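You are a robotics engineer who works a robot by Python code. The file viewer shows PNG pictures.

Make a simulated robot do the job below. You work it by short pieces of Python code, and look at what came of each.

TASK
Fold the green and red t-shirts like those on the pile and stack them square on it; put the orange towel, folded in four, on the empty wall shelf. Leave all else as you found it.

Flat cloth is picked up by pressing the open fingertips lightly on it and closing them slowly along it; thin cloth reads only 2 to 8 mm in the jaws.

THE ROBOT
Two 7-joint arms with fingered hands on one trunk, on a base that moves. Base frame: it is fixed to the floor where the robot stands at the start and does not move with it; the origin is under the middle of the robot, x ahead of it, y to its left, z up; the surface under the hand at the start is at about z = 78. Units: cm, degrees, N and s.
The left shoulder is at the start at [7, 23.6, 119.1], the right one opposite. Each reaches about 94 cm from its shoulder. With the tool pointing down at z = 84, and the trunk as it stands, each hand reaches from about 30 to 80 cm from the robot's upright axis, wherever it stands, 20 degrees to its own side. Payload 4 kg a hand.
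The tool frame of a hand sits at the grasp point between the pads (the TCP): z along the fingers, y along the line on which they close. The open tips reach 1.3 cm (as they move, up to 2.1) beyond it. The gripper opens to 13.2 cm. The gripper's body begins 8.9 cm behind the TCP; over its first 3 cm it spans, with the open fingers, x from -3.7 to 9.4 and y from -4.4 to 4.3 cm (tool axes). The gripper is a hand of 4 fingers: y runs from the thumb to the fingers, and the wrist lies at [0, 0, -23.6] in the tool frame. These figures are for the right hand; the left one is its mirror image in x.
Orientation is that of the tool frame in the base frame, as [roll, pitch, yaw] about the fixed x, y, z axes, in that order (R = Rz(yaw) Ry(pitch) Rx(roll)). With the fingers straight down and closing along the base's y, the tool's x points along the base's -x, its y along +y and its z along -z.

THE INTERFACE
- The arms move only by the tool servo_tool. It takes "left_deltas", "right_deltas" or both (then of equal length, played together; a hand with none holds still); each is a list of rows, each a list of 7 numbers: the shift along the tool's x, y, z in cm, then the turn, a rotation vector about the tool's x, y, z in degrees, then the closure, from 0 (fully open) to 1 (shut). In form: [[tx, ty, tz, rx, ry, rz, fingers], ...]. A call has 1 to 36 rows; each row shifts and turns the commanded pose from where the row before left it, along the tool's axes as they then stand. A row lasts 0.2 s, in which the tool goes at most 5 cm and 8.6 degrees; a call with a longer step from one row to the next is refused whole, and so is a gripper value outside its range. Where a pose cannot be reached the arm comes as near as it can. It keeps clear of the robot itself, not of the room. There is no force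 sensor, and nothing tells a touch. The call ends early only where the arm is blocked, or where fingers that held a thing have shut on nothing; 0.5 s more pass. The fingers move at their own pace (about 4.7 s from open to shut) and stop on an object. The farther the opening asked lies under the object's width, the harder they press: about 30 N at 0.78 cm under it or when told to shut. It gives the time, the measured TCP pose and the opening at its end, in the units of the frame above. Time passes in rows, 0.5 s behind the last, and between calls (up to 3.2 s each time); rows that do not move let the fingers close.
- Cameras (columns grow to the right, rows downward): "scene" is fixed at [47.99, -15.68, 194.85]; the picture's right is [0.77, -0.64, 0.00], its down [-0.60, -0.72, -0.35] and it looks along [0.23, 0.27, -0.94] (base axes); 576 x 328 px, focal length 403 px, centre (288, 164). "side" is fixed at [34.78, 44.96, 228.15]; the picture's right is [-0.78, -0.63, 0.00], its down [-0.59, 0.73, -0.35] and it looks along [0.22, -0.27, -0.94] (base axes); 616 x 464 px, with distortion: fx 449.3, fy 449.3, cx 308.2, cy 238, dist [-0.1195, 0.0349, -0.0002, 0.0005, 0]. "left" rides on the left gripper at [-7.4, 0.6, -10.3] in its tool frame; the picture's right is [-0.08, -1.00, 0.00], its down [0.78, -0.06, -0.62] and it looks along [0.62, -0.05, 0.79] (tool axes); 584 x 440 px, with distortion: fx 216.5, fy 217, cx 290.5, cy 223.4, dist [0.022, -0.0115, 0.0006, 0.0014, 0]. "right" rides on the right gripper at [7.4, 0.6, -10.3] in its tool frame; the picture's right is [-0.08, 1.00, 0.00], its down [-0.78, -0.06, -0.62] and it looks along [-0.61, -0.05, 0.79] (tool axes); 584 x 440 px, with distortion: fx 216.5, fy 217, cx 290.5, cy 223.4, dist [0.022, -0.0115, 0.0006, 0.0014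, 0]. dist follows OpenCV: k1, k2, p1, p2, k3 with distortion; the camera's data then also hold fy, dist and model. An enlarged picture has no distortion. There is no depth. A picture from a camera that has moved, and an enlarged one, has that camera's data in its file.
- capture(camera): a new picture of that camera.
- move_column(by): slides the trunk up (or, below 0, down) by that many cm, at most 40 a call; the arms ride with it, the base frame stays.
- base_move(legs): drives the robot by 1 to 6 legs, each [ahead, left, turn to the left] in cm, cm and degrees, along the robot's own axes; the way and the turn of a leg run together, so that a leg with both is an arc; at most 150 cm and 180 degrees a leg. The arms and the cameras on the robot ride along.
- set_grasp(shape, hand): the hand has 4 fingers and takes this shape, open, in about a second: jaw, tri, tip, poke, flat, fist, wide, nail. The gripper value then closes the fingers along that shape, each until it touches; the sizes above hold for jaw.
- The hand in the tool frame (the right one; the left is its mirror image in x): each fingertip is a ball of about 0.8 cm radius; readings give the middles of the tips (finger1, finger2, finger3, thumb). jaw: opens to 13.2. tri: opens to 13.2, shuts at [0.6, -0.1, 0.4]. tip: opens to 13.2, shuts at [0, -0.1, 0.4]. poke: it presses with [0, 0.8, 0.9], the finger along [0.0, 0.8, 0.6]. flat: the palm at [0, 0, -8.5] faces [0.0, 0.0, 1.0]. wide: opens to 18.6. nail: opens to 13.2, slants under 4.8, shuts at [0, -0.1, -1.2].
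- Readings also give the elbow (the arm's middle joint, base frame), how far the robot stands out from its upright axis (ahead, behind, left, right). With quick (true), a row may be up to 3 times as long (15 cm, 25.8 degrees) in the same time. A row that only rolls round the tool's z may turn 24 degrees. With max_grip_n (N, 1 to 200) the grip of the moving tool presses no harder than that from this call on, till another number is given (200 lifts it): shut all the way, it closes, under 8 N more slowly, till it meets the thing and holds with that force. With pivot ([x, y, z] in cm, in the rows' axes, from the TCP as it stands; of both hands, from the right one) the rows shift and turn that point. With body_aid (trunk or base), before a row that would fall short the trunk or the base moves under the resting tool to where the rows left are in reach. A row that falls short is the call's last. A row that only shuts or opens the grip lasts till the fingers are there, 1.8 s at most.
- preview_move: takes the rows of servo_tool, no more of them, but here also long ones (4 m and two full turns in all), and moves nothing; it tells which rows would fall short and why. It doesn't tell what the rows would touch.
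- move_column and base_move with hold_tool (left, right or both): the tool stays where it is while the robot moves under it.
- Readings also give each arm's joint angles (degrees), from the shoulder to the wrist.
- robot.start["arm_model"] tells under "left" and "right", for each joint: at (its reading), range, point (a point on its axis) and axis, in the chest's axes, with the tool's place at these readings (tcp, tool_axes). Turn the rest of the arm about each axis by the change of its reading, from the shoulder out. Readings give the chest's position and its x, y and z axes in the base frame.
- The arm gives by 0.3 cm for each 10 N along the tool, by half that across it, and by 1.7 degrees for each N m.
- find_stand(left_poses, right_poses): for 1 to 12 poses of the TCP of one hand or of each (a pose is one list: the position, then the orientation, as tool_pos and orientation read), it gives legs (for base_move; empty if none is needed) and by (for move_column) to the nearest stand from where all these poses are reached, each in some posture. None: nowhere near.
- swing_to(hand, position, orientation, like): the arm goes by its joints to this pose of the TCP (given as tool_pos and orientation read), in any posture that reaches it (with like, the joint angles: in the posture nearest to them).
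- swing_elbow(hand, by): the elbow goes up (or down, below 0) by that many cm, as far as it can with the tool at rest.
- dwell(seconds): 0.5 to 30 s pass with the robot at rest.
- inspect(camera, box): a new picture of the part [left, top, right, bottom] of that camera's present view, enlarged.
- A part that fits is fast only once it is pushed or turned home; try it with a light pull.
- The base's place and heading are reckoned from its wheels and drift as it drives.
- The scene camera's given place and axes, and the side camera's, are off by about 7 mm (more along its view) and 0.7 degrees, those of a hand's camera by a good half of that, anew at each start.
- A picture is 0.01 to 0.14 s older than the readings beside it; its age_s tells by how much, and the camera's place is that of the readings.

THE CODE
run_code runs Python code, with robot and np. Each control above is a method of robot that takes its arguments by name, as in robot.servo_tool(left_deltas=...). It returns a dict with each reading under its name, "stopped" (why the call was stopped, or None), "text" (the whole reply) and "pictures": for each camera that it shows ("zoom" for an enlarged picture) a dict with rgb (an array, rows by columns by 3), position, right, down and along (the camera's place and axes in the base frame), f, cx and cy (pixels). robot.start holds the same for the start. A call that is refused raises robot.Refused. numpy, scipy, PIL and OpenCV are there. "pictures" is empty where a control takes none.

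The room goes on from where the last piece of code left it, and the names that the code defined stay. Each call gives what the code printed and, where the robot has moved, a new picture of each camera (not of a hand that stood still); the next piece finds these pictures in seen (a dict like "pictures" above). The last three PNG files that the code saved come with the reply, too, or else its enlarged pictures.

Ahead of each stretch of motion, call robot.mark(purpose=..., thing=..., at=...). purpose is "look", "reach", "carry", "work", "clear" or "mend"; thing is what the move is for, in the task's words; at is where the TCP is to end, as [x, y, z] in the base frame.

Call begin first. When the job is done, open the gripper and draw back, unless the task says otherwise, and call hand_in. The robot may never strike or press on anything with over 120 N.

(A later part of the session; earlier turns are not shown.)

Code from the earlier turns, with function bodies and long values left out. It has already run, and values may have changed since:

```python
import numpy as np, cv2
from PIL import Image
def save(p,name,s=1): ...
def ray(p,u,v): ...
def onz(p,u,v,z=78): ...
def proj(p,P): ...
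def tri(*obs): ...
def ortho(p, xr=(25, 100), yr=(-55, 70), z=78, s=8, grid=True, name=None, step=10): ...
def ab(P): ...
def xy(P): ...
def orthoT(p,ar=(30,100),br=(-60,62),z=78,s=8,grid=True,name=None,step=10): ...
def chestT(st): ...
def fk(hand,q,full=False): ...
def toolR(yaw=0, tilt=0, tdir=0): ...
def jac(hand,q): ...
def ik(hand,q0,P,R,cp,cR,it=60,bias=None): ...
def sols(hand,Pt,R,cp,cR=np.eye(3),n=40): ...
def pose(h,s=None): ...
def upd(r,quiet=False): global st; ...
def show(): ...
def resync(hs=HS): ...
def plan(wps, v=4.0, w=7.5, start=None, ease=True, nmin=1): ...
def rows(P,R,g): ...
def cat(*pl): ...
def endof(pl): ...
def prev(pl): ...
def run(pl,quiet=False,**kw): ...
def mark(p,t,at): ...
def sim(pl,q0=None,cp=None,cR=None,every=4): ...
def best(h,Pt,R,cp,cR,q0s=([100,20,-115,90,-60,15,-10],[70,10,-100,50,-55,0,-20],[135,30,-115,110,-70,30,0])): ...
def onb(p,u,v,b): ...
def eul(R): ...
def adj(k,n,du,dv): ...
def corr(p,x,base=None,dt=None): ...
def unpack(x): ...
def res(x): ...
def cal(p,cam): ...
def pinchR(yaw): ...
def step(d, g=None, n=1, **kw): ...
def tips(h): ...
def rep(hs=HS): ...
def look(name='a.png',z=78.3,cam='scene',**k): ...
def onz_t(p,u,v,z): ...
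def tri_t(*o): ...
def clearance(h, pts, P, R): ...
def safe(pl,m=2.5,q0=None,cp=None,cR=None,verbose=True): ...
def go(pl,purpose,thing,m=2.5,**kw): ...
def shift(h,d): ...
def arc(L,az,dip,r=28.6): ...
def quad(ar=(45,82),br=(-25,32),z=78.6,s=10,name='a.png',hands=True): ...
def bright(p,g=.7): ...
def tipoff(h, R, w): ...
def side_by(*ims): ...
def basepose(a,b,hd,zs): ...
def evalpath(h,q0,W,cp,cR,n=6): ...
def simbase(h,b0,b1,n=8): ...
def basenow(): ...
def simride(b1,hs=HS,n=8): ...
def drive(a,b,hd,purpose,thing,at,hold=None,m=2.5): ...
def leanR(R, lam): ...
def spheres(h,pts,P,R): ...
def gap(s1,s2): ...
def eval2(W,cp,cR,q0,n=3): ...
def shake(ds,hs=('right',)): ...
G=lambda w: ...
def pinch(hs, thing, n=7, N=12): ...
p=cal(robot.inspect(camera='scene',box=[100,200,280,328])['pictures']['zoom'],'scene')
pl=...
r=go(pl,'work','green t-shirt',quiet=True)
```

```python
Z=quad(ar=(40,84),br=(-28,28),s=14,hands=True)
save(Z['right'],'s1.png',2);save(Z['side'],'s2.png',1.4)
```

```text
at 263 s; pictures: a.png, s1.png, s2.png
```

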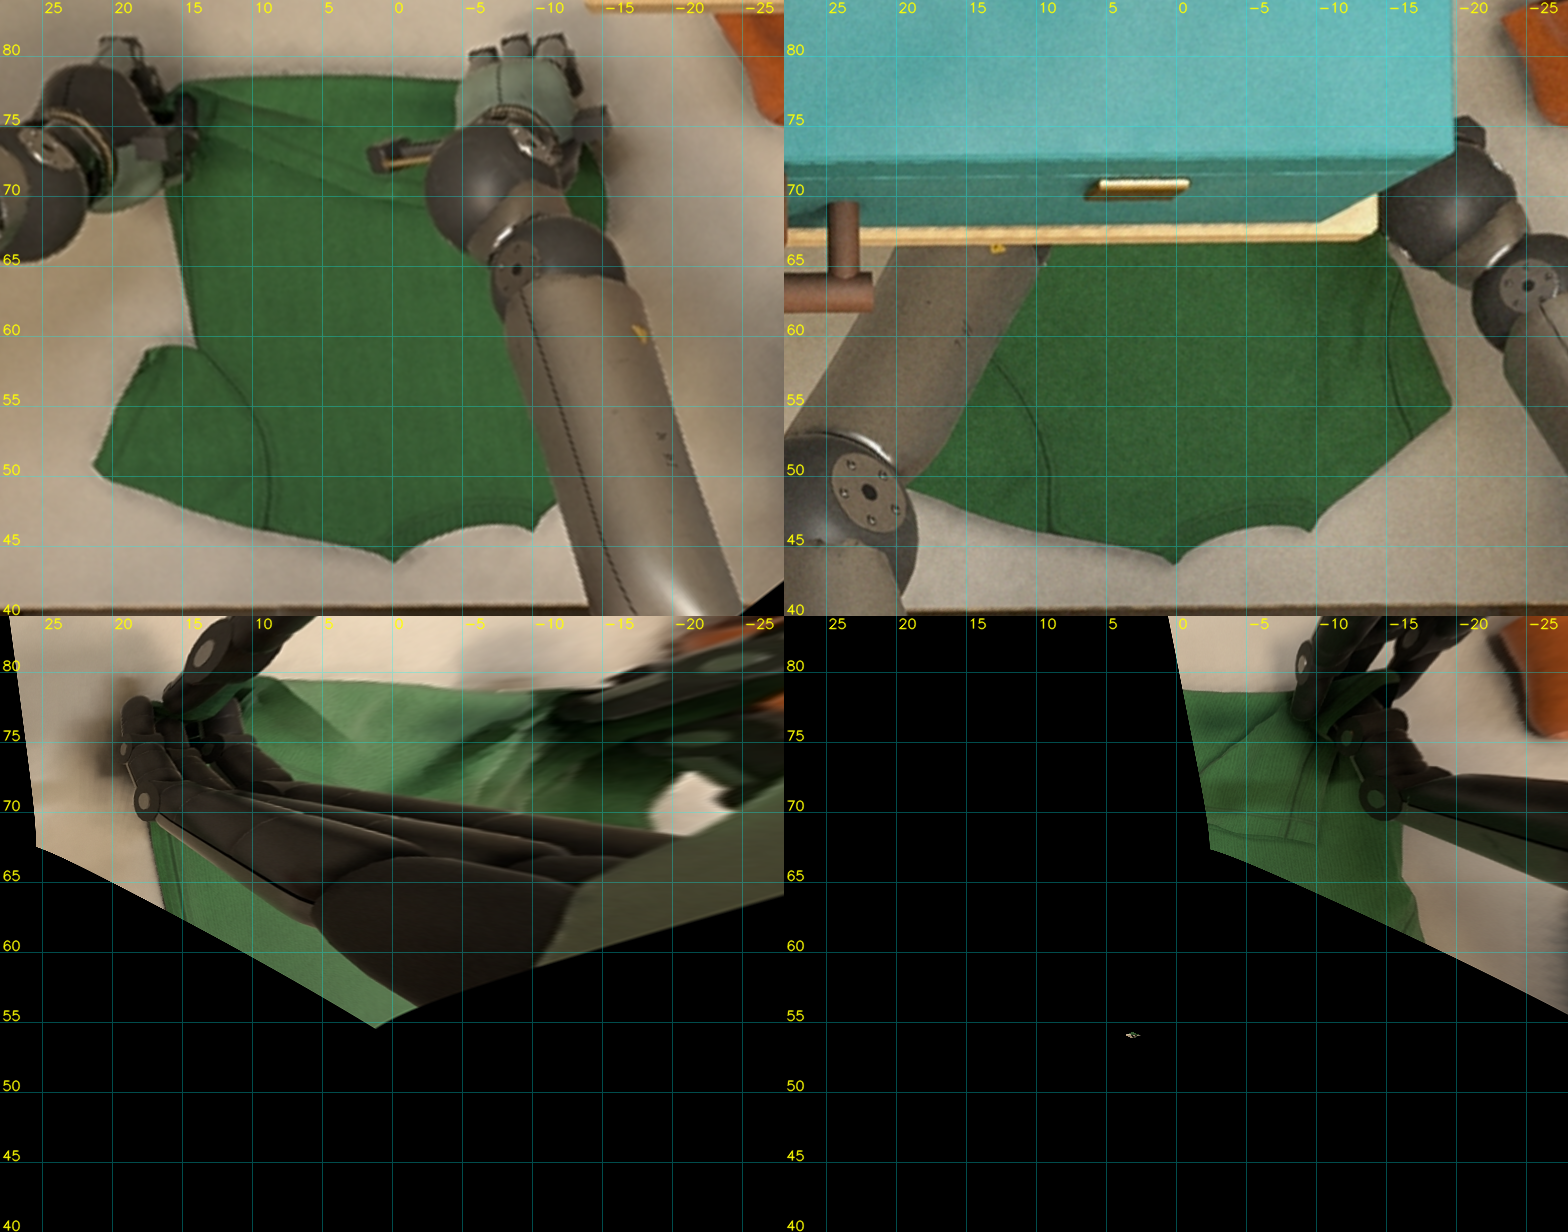

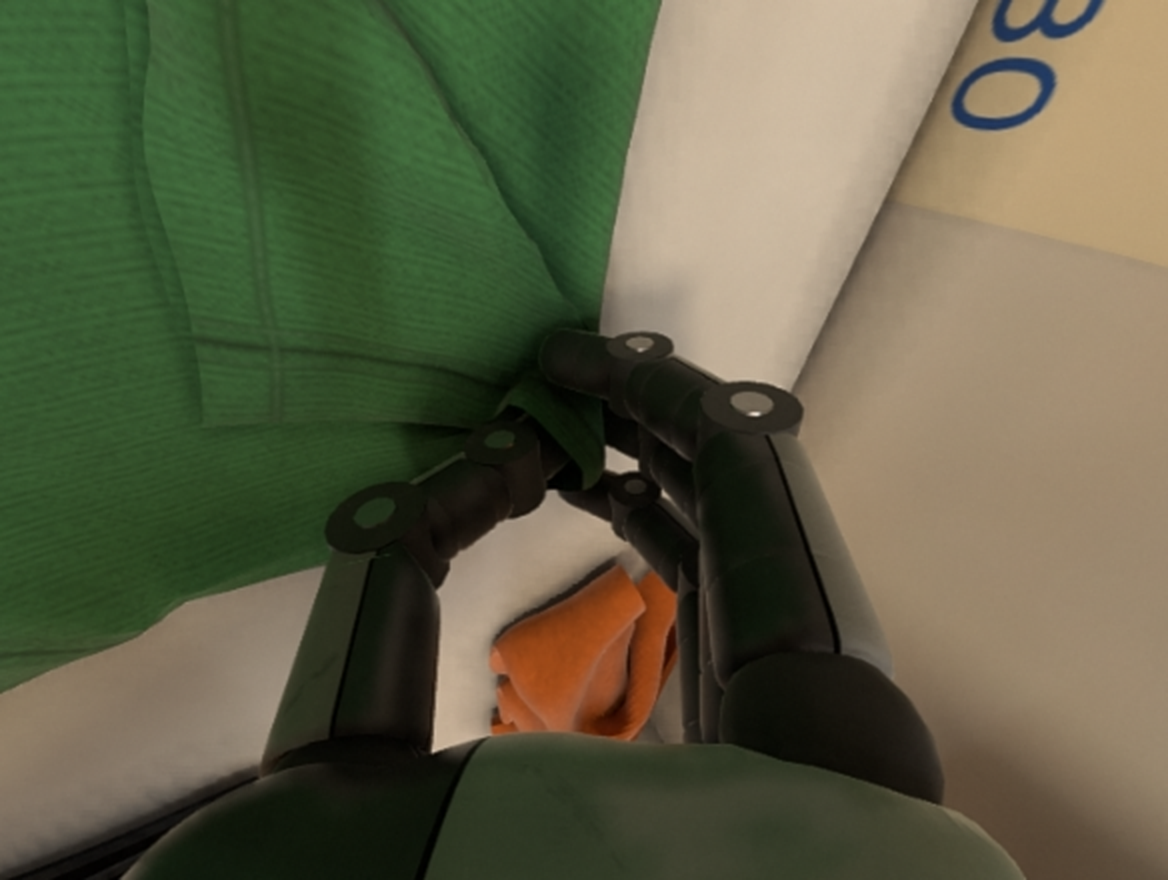

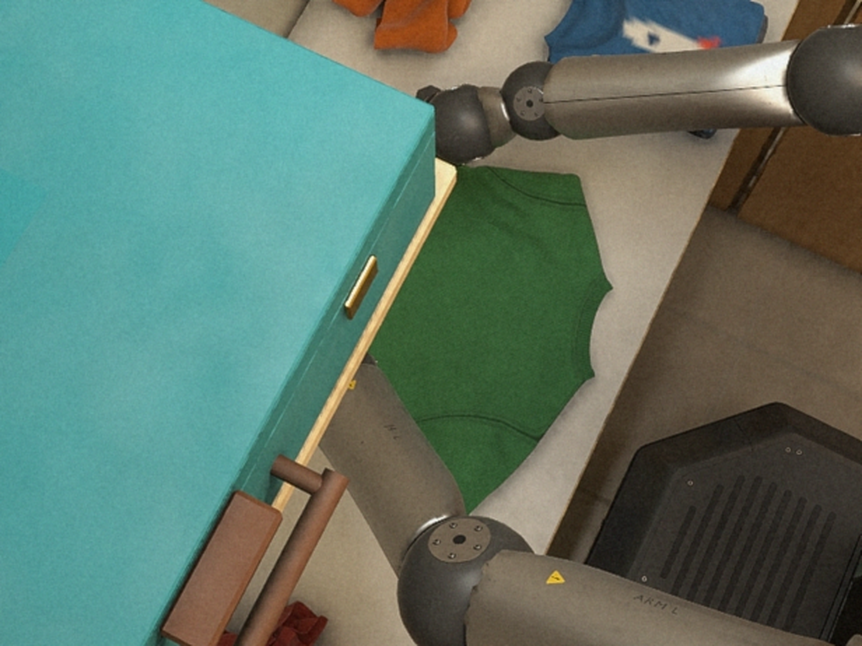

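```python
pl=plan({'left':[((76,19,91),toolR(180,33),None),((72,19.5,99),toolR(180,35),None)],'right':[((76,-7.5,91),toolR(12,33),None),((72,-7,99),toolR(12,35),None)]},v=3.5)
r=go(pl,'mend','green t-shirt',quiet=True)
if r is not None and not r['stopped']:
    drive(-8,5,0,'mend','green t-shirt',(57,21,99))
    pl=plan({'left':[((45,19.5,95),toolR(180,15),None),((36,19.5,86),toolR(180,5),None)],'right':[((45,-7,95),toolR(12,15),None),((36,-7,86),toolR(12,5),None)]},v=3.5)
    r=go(pl,'mend','green t-shirt')
    Z=quad(ar=(25,80),br=(-25,36),s=12,hands=False)
```

```text
left least room 7.3 table row 1 ikerr 0.0 elbow b 31..42 end q [  84.   32. -118.   93.  -38.  -36.  -37.] el [ 45.  42. 140.]
right least room 7.3 table row 1 ikerr 0.0 elbow b -28..-24 end q [ 23.  16. -35.  92. -17. -72.  42.] el [ 30. -28. 115.]
7 rows: every row is in reach
left riding: room 12.2 leftwall tcp [56.9 21.1 99.6]
right riding: room 8.0 wallshelf tcp [56.9 -5.3 99.5]
base [ -8.13   5.16  -0.2  145.11]
left least room 12.1 leftwall row 1 ikerr 0.0 elbow b 43..45 end q [  71.   28. -118.   96.  -52.  -24.  -26.] el [ 29.  43. 134.]
right least room 12.3 table row 9 ikerr 0.0 elbow b -25..-18 end q [ -2.   2. -14.  97. -32. -89.  33.] el [  1. -19. 110.]
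9 rows: every row is in reach
left P [36.14 19.48 85.96] cmd [36.  19.5 86. ] z [ 0.09 -0.   -1.  ] y [-1.    0.   -0.09] w 0.12 q [  71.   28. -118.   96.  -52.  -25.  -26.] el [ 29.  43. 133.]
right P [36.06 -6.99 85.97] cmd [36. -7. 86.] z [ 0.09 -0.   -1.  ] y [0.98 0.21 0.08] w 0.05 q [ -3.   2. -14.  98. -29. -89.  31.] el [  1. -19. 110.]
t 268.9 chest [-8.25, 3.59, 145.06] base [-8.99, 3.37, 11.7] out [50.0, 29.0, 46.0, 30.0]
at 269 s; pictures: scene, right, left, side, a.png
```

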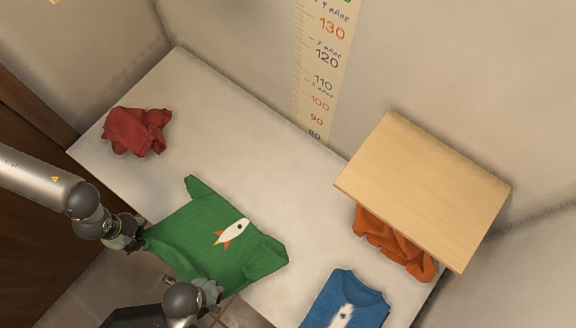

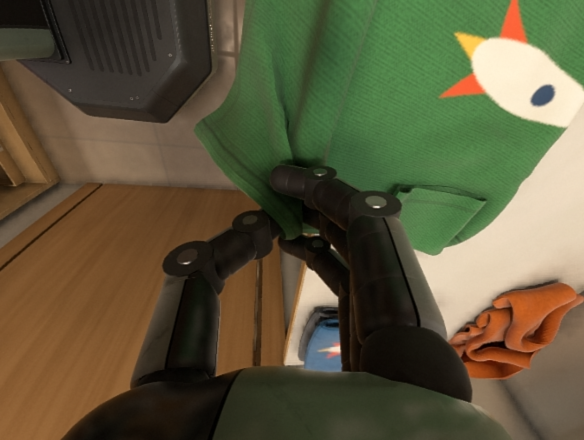

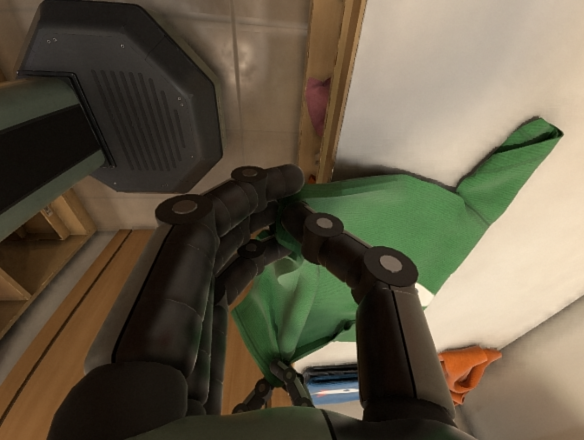

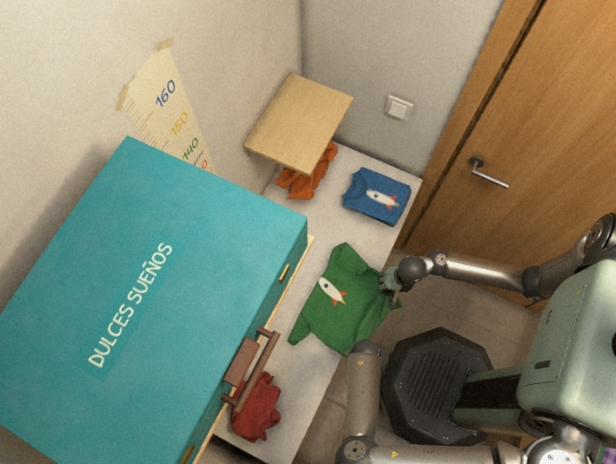

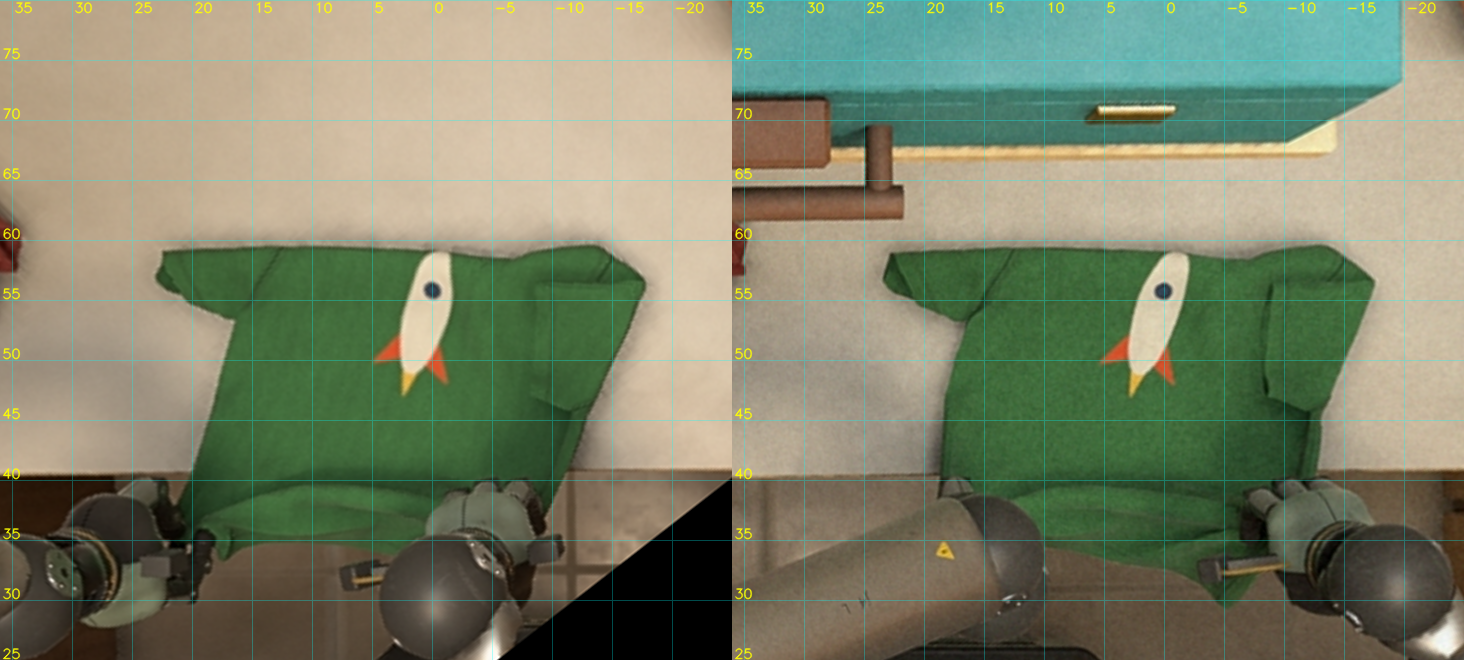

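```python
def both(pts,bl,br,yl=180,yr=12,g=None):
    # pts: (a,z,tilt)
    return {'left':[((a,bl,z),toolR(yl,t),g) for a,z,t in pts],'right':[((a,br,z),toolR(yr,t),g) for a,z,t in pts]}
pl=plan(both([(48,98,20),(62,104,36),(73,104,45)],19.5,-7),v=4)
pl2=plan(both([(60,95,30),(49.5,88,8),(51.5,81.2,3)],19.5,-7),v=3,start=endof(pl))
r=go(cat(pl,pl2),'mend','green t-shirt')
Z=quad(ar=(35,80),br=(-22,32),s=13)
```

```text
left least room 6.7 table row 25 ikerr 0.0 elbow b 31..44 end q [  66.    9. -117.   44.  -50.    1.  -48.] el [ 31.  31. 130.]
right least room 6.7 table row 25 ikerr 0.0 elbow b -24..-18 end q [ 29.   1. -18.  49. -29. -72.  32.] el [ 19. -18. 116.]
25 rows: every row is in reach
left P [51.57 19.43 81.18] cmd [51.5 19.5 81.2] z [ 0.05 -0.   -1.  ] y [-1.    0.   -0.05] w 0.0 q [  66.   10. -116.   46.  -50.    0.  -48.] el [ 30.  32. 130.]
right P [51.6  -7.03 81.28] cmd [51.5 -7.  81.2] z [ 0.05 -0.   -1.  ] y [0.98 0.21 0.05] w 0.05 q [ 28.   0. -17.  52. -26. -74.  29.] el [ 18. -18. 116.]
t 275.2 chest [-8.16, 3.61, 145.07] base [-8.99, 3.37, 11.7] out [64.0, 29.0, 35.0, 30.0]
at 275 s; pictures: scene, right, left, side, a.png
```

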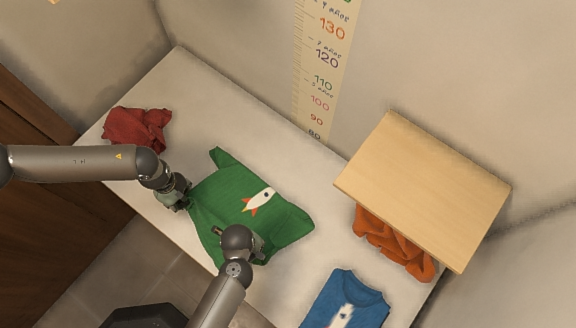

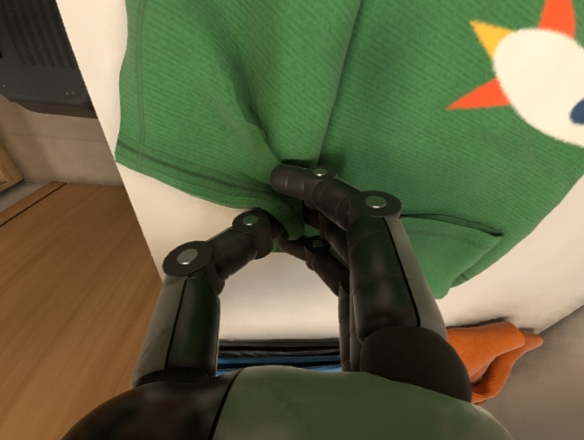

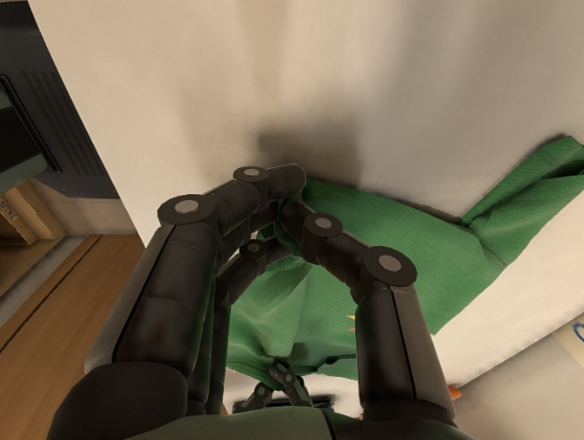

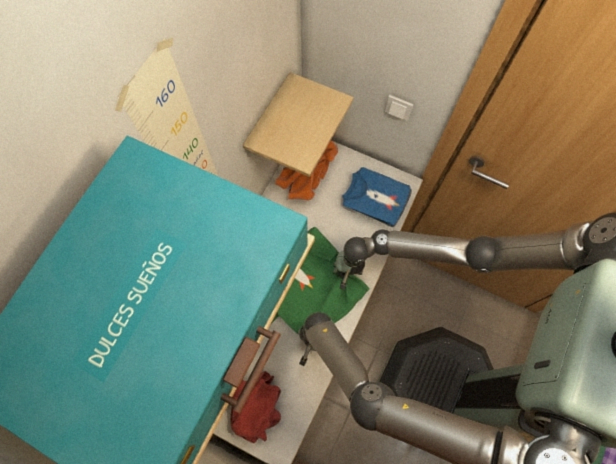

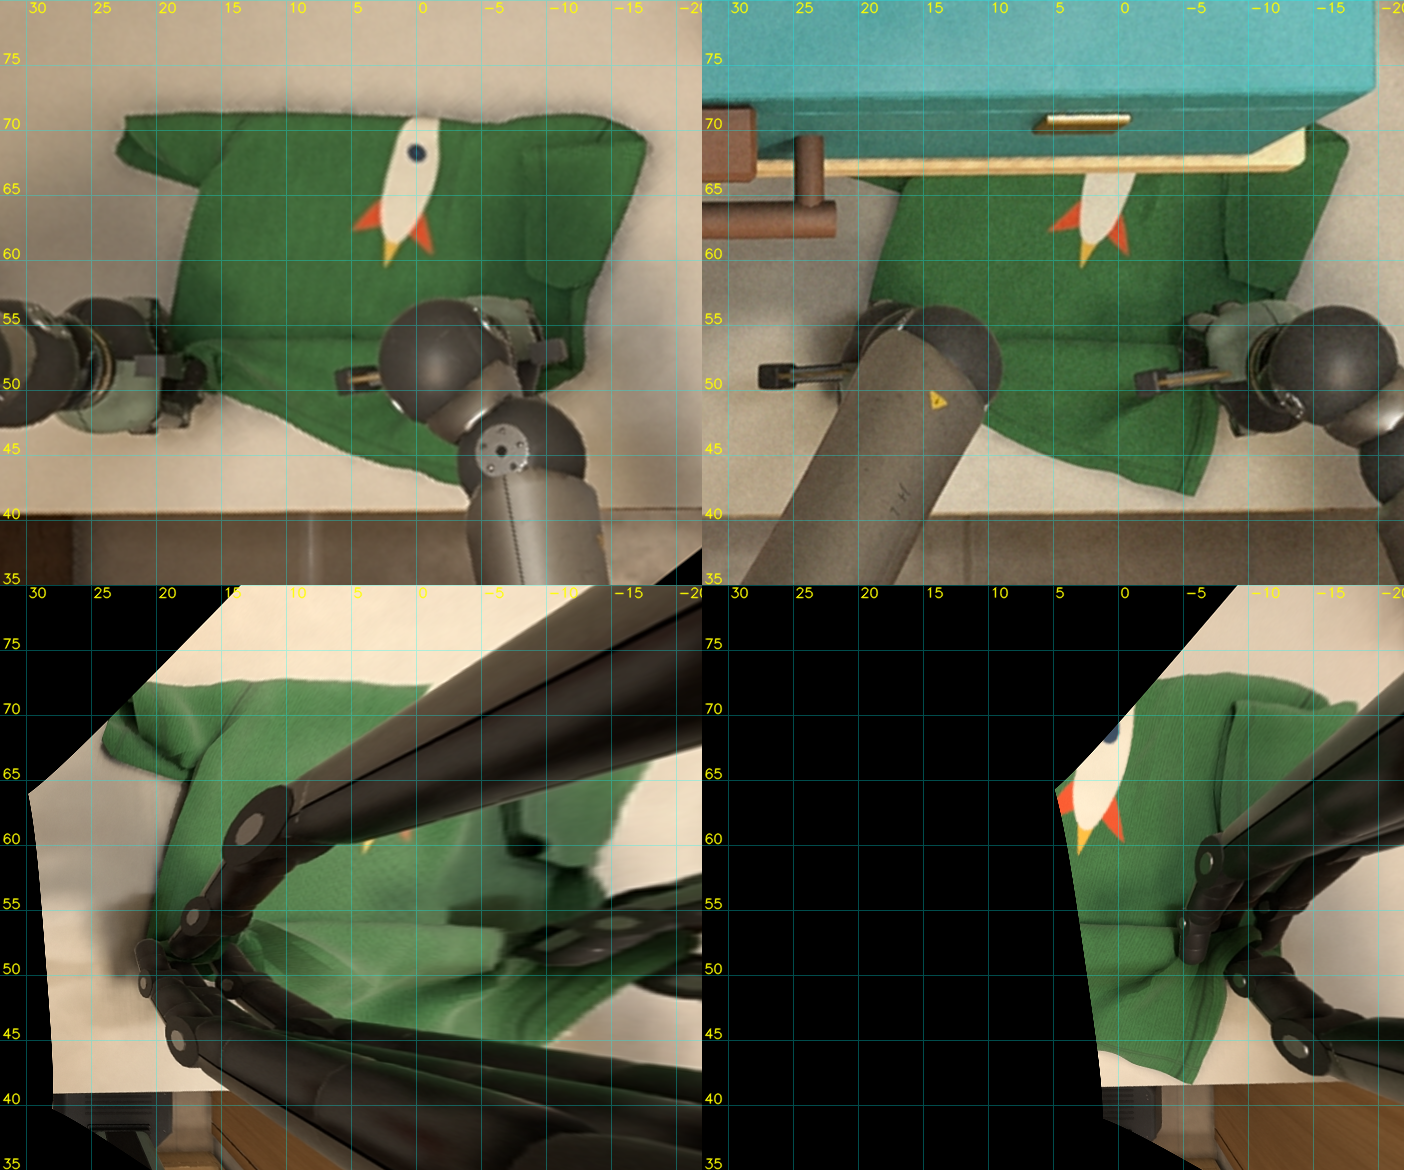

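```python
pl=plan({'left':[((54,19.5,80.8),None,None)],'right':[((54,-7,80.8),None,None)]},v=1.5,ease=False)
pl2=plan({'left':[((52.6,19.5,80.8),None,G(3.0))],'right':[((54,-7.5,80.8),None,G(3.0))]},nmin=6,start=endof(pl),ease=False)
pl3=plan({'left':[((51.5,20.5,86),None,G(3.4)),((50,21,87),None,None),((50,21,87),None,None)],
          'right':[((53.5,-8,86),toolR(30,3),G(3.4)),((50,-7,87),toolR(95,0),None),((46,-4.5,85),pinchR(160),None)]},start=endof(pl2),w=8.2)
r=go(cat(pl,pl2,pl3),'mend','green t-shirt')
Z=quad(ar=(37,65),br=(-15,28),s=17)
```

```text
left least room 6.3 table row 2 ikerr 0.0 elbow b 26..37 end q [  72.   19. -113.   64.  -55.   -5.  -43.] el [ 31.  37. 134.]
right least room 6.3 table row 2 ikerr 0.0 elbow b -21..-17 end q [ 38.   8. -39.  52. -76. -59. -58.] el [ 23. -21. 119.]
28 rows: every row is in reach
left P [50.16 20.98 86.91] cmd [50. 21. 87.] z [ 0.05 -0.   -1.  ] y [-1.    0.   -0.05] w 3.36 q [  73.   19. -115.   65.  -54.   -5.  -42.] el [ 31.  37. 134.]
right P [46.14 -4.49 84.97] cmd [46.  -4.5 85. ] z [-0.03  0.01 -1.  ] y [-0.94  0.34  0.03] w 3.38 q [ 39.   9. -42.  53. -76. -57. -55.] el [ 23. -22. 120.]
t 281.3 chest [-8.04, 3.58, 145.2] base [-8.99, 3.37, 11.7] out [64.0, 29.0, 41.0, 35.0]
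at 281 s; pictures: scene, right, left, side, a.png
```

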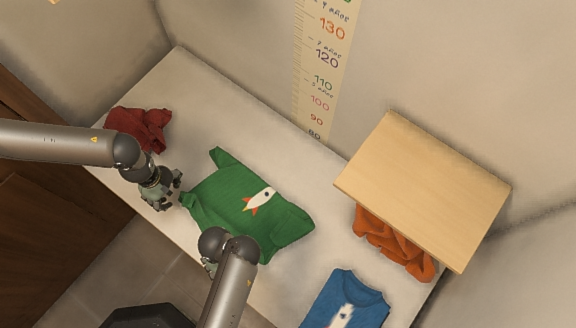

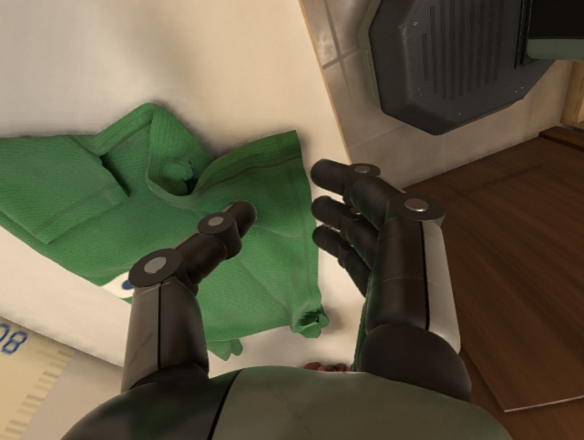

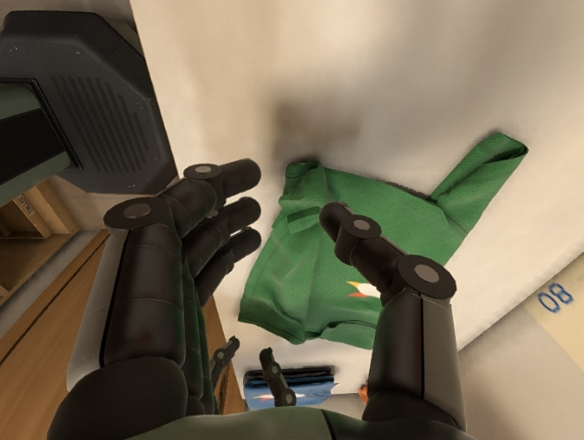

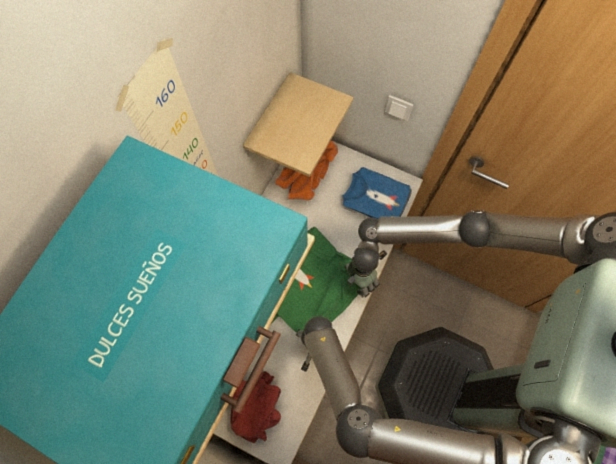

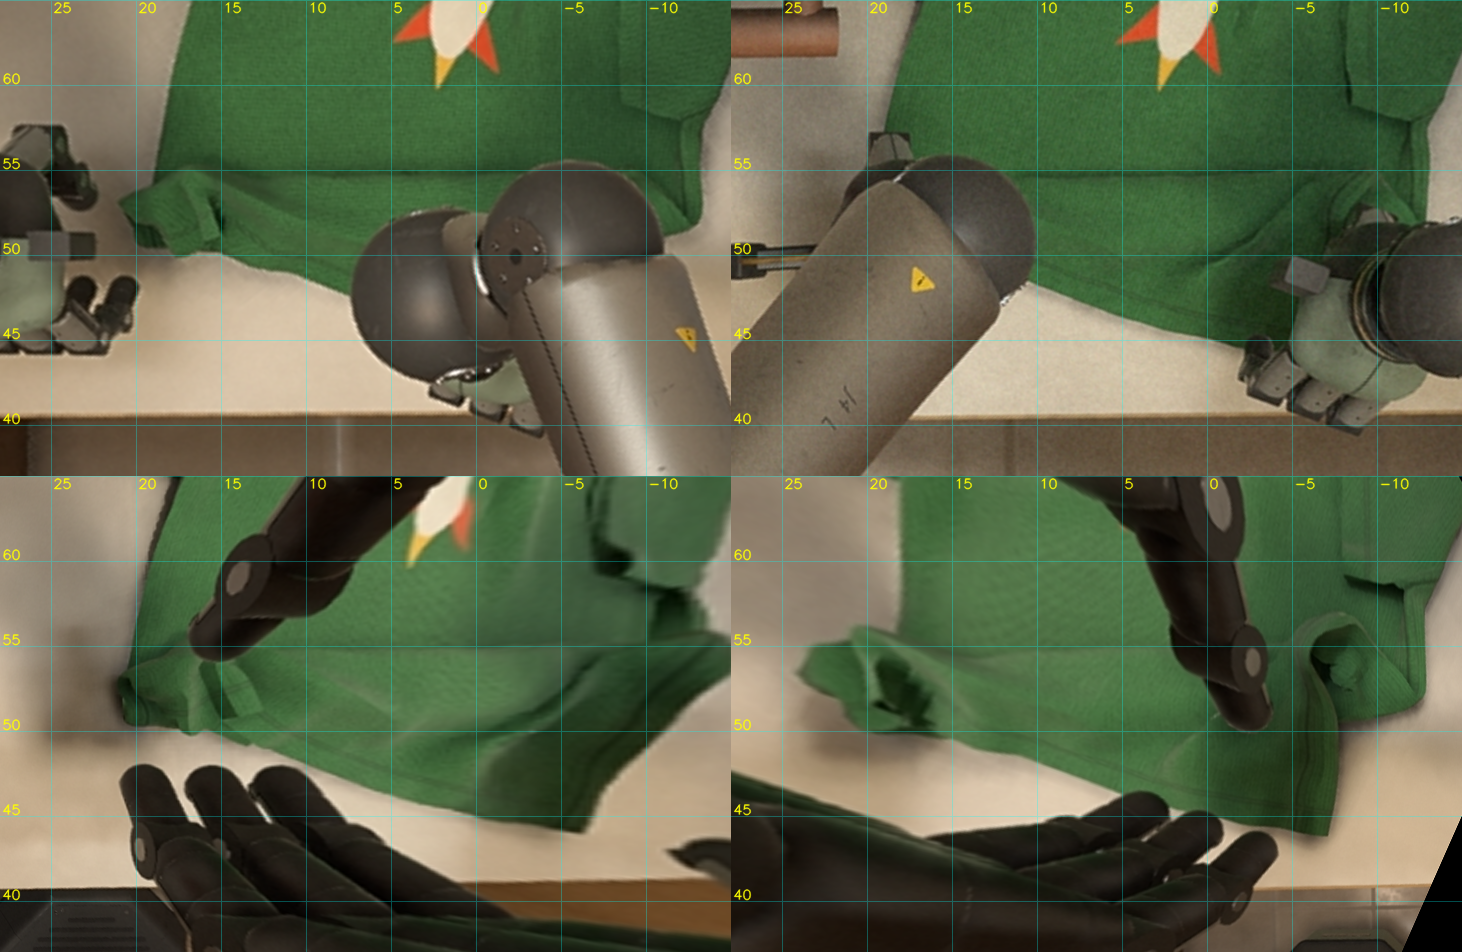

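```python
def zoomat(cam,Pt,r=4.):
    p=cal(robot.capture(camera=cam)['pictures'][cam],cam);X=xy(np.array(Pt,float));uv=proj(p,X);d=(X-np.array(p['position']))@np.array(p['along']);k=max(r*p['f']/d,20)
    H,W=p['rgb'].shape[:2];bx=[int(max(0,uv[0]-k)),int(max(0,uv[1]-k)),int(min(W,uv[0]+k)),int(min(H,uv[1]+k))]
    return cal(robot.inspect(camera=cam,box=bx)['pictures']['zoom'],cam)
def row(ps,h=520,name='s1.png'):
    ims=[np.array(Image.fromarray(p['rgb'] if isinstance(p,dict) else p).resize((int(h*(p['rgb'] if isinstance(p,dict) else p).shape[1]/(p['rgb'] if isinstance(p,dict) else p).shape[0]),h),Image.LANCZOS)) for p in ps]
    im=np.hstack(ims).astype(float);save(np.clip(255*(im/255)**.75,0,255).astype(np.uint8),name)
zz=[zoomat(c,(52,17.5,79.5),6) for c in ('left','right','scene')];row(zz)
```

```text
at 281 s; pictures: none, as the robot has not moved
```

View s1.png

```text
The path s1.png is not an absolute path, it should start with `/`. Maybe you meant /s1.png?
```

```python
import os;print(os.getcwd());row(zz,name='s2.png')
```

```text
/workdir/runs/start0
at 281 s; pictures: none, as the robot has not moved
```

View /workdir/runs/start0/s2.png

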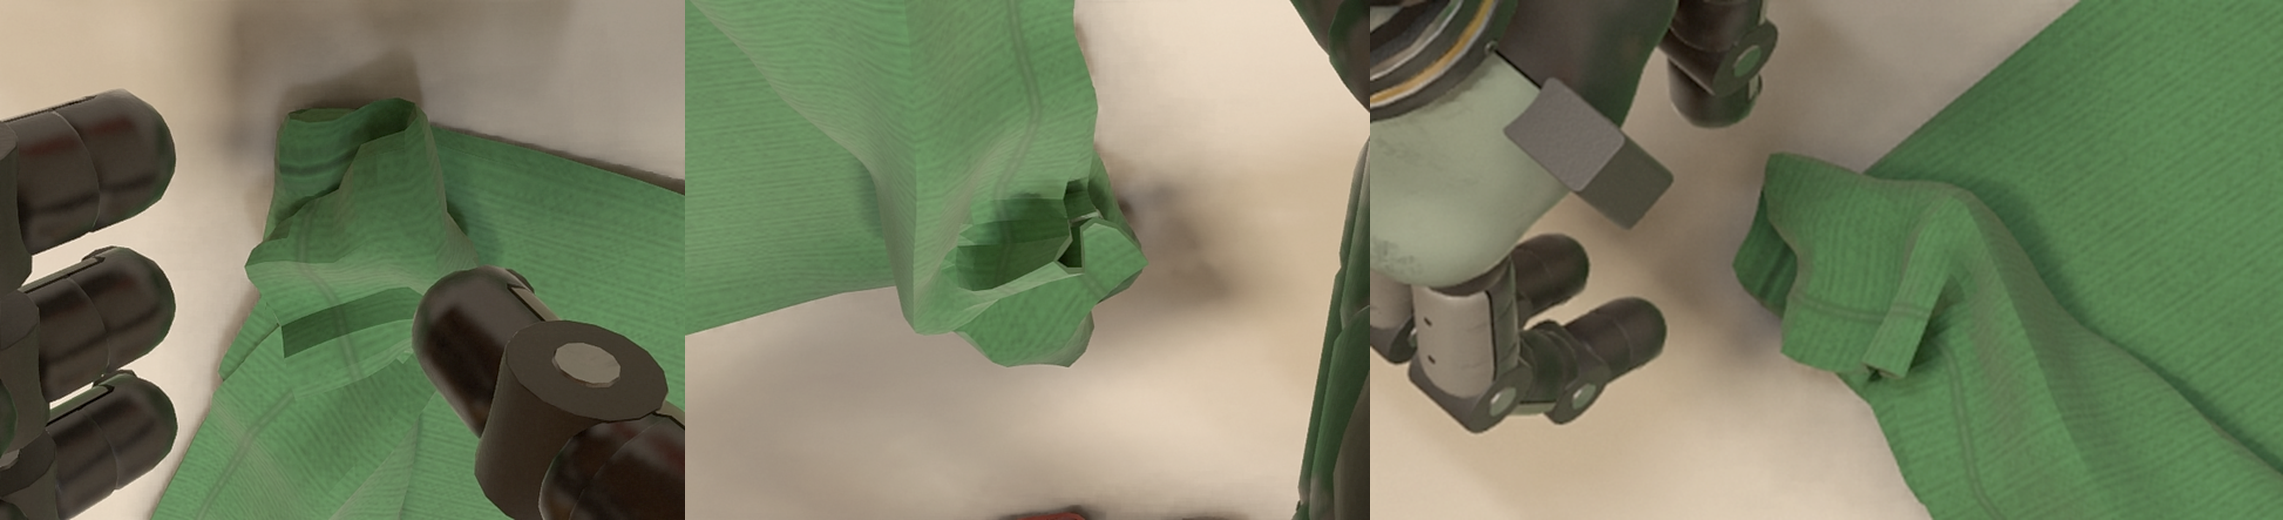

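```python
Rl=toolR(162,28,-18);off=tipoff('left',Rl,3.4);T=np.array([50.3,11.6,78.05])-off;print(T,off)
pl=plan({'left':[(T+[0,1,5],Rl,None),(T+[0,0,1.5],None,None),(T,None,None)],'right':[((45.5,-5.3,83),pinchR(168),None),((45.5,-5.4,80.7),None,None),((45.5,-5.4,79.38),None,None)]},v=2.2)
r=go(pl,'mend','green t-shirt',quiet=True);rep()
if r is not None:
    pinch({'right':[1.5,-.3,0]},'green t-shirt')
    pl=plan({'left':[(T+[-6.3,1.0,0],None,None)],'right':[((44.5,-5.2,80.8),None,None)]},v=1.0)
    r=go(pl,'mend','green t-shirt')
    Z=quad(ar=(37,65),br=(-15,28),s=17)
```

```text
[52.16 11.   80.46] [-1.86  0.6  -2.41]
left least room 5.0 table row 8 ikerr 0.0 elbow b 34..37 end q [  64.   13. -124.   66.  -21.  -25.  -58.] el [ 30.  34. 129.]
right least room 4.9 table row 8 ikerr 0.0 elbow b -22..-21 end q [ 39.   8. -49.  44. -62. -50. -74.] el [ 23. -21. 120.]
8 rows: every row is in reach
left [52.22 10.91 80.6 ] cmd [52.16 11.   80.46] ori [-151.9, 0.0, -96.3] w 3.31 tipz [0.36 0.48 0.53 0.38] chest 145.12
right [45.73 -5.48 79.58] cmd [45.5  -5.4  79.38] ori [178.5, -0.1, -90.1] w 3.43 tipz [0.5  0.49 0.53 0.38] chest 145.12
right [47.07 -5.76 79.38] cmd [47.   -5.7  79.38] ori [178.1, -0.1, -90.2] w 0.48 tipz [0.24 0.46 0.33 0.13] chest 145.09
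left least room 5.0 table row 1 ikerr 0.0 elbow b 34..37 end q [  64.   19. -126.   79.  -18.  -34.  -57.] el [ 29.  37. 129.]
right least room 5.0 table row 1 ikerr 0.0 elbow b -22..-20 end q [ 38.  10. -47.  50. -67. -53. -70.] el [ 22. -22. 119.]
8 rows: every row is in reach
left P [46.1  11.85 80.51] cmd [45.86 12.   80.46] z [ 0.45 -0.15 -0.88] y [-0.84  0.28 -0.47] w 3.43 q [  64.   19. -125.   80.  -19.  -35.  -58.] el [ 29.  37. 129.]
right P [44.63 -5.22 80.76] cmd [44.5 -5.2 80.8] z [-0.03  0.01 -1.  ] y [-0.98  0.21  0.03] w 0.46 q [ 37.  10. -47.  51. -68. -53. -69.] el [ 22. -22. 119.]
t 288.2 chest [-8.15, 3.57, 145.06] base [-8.99, 3.37, 11.7] out [59.0, 29.0, 41.0, 36.0]
at 288 s; pictures: scene, right, left, side, a.png
```

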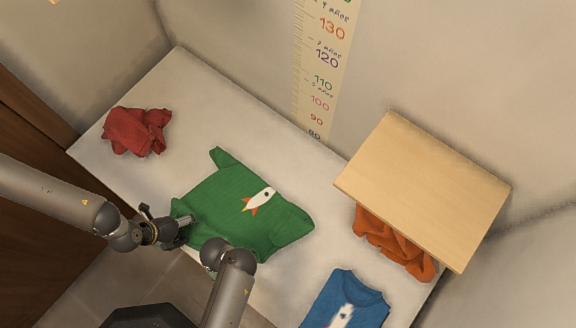

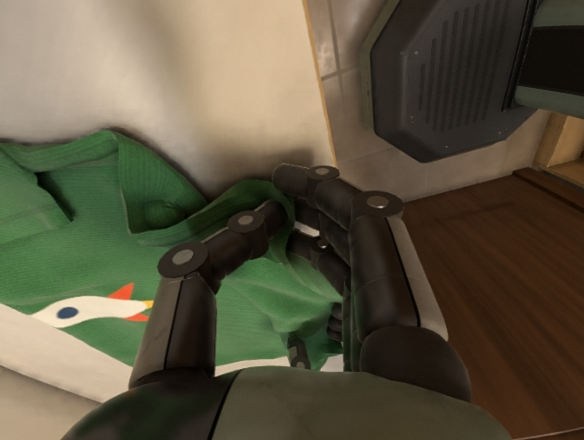

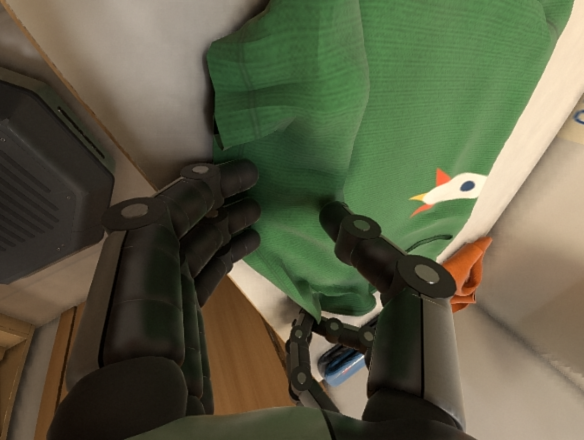

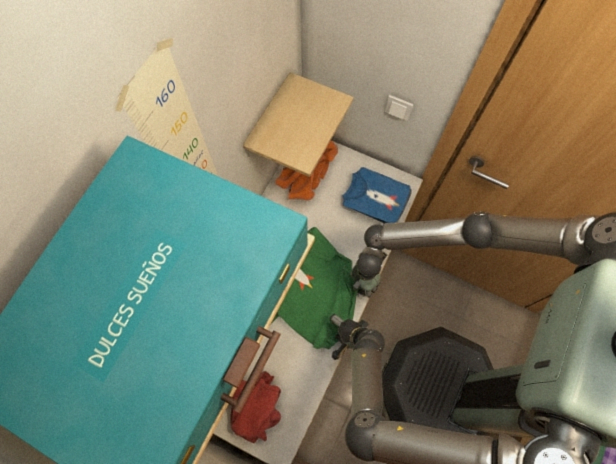

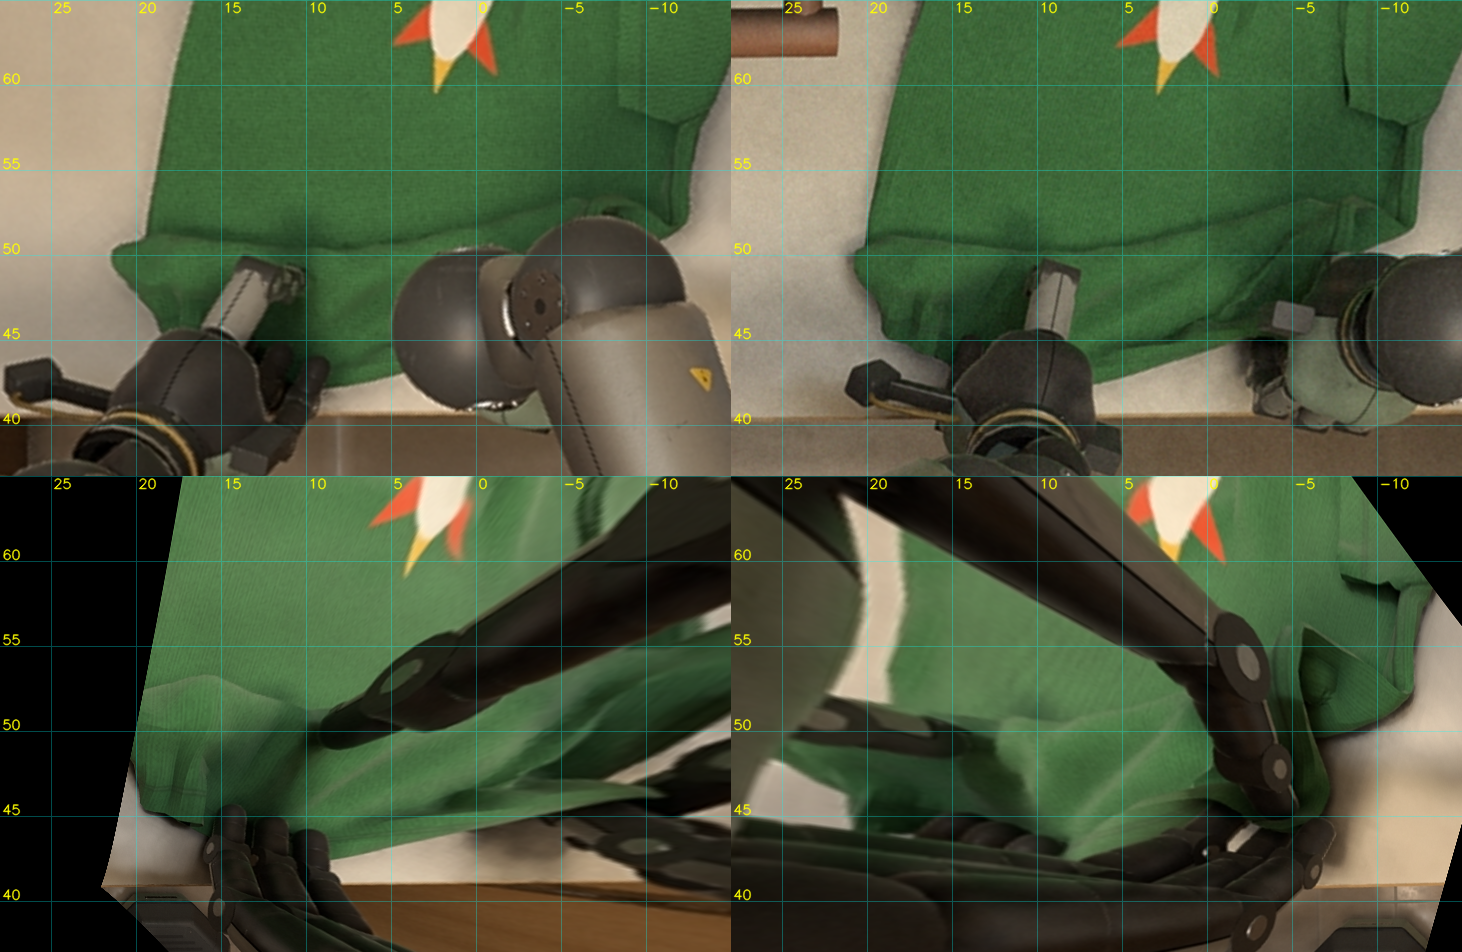

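```python
pl=plan({'left':[((45.6,13,83),toolR(166,20,-14),G(3.1)),((45.8,17,83),pinchR(172),None),((45.85,17.6,80.8),None,None),((45.85,17.6,79.38),None,None)]},v=2.2)
r=go(pl,'mend','green t-shirt',quiet=True);rep(['left'])
p0=cal(robot.capture(camera='left')['pictures']['left'],'left')
if r is not None:
    pinch({'left':[1.3,-.15,0]},'green t-shirt')
    pl=plan({'left':[((46,18.5,86),toolR(178,3),None),((44,18.5,95),toolR(180,10),None)],'right':[((44.5,-6,86),toolR(175,3),None),((44,-8,95),toolR(180,10),None)]},v=2.5)
    r=go(pl,'work','green t-shirt')
    zz=[zoomat('left',pose('left')[0],5),zoomat('right',pose('right')[0],5),zoomat('scene',(44,5,93),20)];row(zz,h=440)
```

```text
left least room 4.9 table row 7 ikerr 0.0 elbow b 31..38 end q [  64.    9. -115.   50.  -53.   -1.  -53.] el [ 30.  31. 128.]
7 rows: every row is in reach
left [46.09 17.54 79.68] cmd [45.85 17.6  79.38] ori [178.3, 0.0, -86.2] w 3.13 tipz [0.49 0.54 0.62 0.32] chest 145.08
left [47.41 17.35 79.49] cmd [47.15 17.45 79.38] ori [178.0, 0.0, -86.2] w 0.64 tipz [0.29 0.5  0.29 0.  ] chest 145.06
left least room 6.0 table row 1 ikerr 0.0 elbow b 32..43 end q [  77.   30. -107.   96.  -63.  -23.  -26.] el [ 30.  43. 137.]
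right least room 7.1 table row 1 ikerr 0.0 elbow b -33..-23 end q [ 51.  29. -68.  91. -84. -41. -38.] el [ 25. -33. 126.]
8 rows: every row is in reach
left P [44.09 18.43 95.02] cmd [44.  18.5 95. ] z [ 0.17 -0.01 -0.98] y [-0.98  0.   -0.17] w 0.09 q [  77.   30. -107.   97.  -63.  -23.  -26.] el [ 30.  43. 137.]
right P [44.07 -7.99 94.96] cmd [44. -8. 95.] z [ 0.17 -0.   -0.98] y [-0.98  0.   -0.17] w 0.39 q [ 51.  29. -68.  92. -84. -41. -38.] el [ 25. -33. 126.]
t 295.0 chest [-8.12, 3.59, 145.04] base [-8.99, 3.37, 11.7] out [57.0, 29.0, 46.0, 46.0]
at 295 s; pictures: scene, right, left, side, s1.png
```

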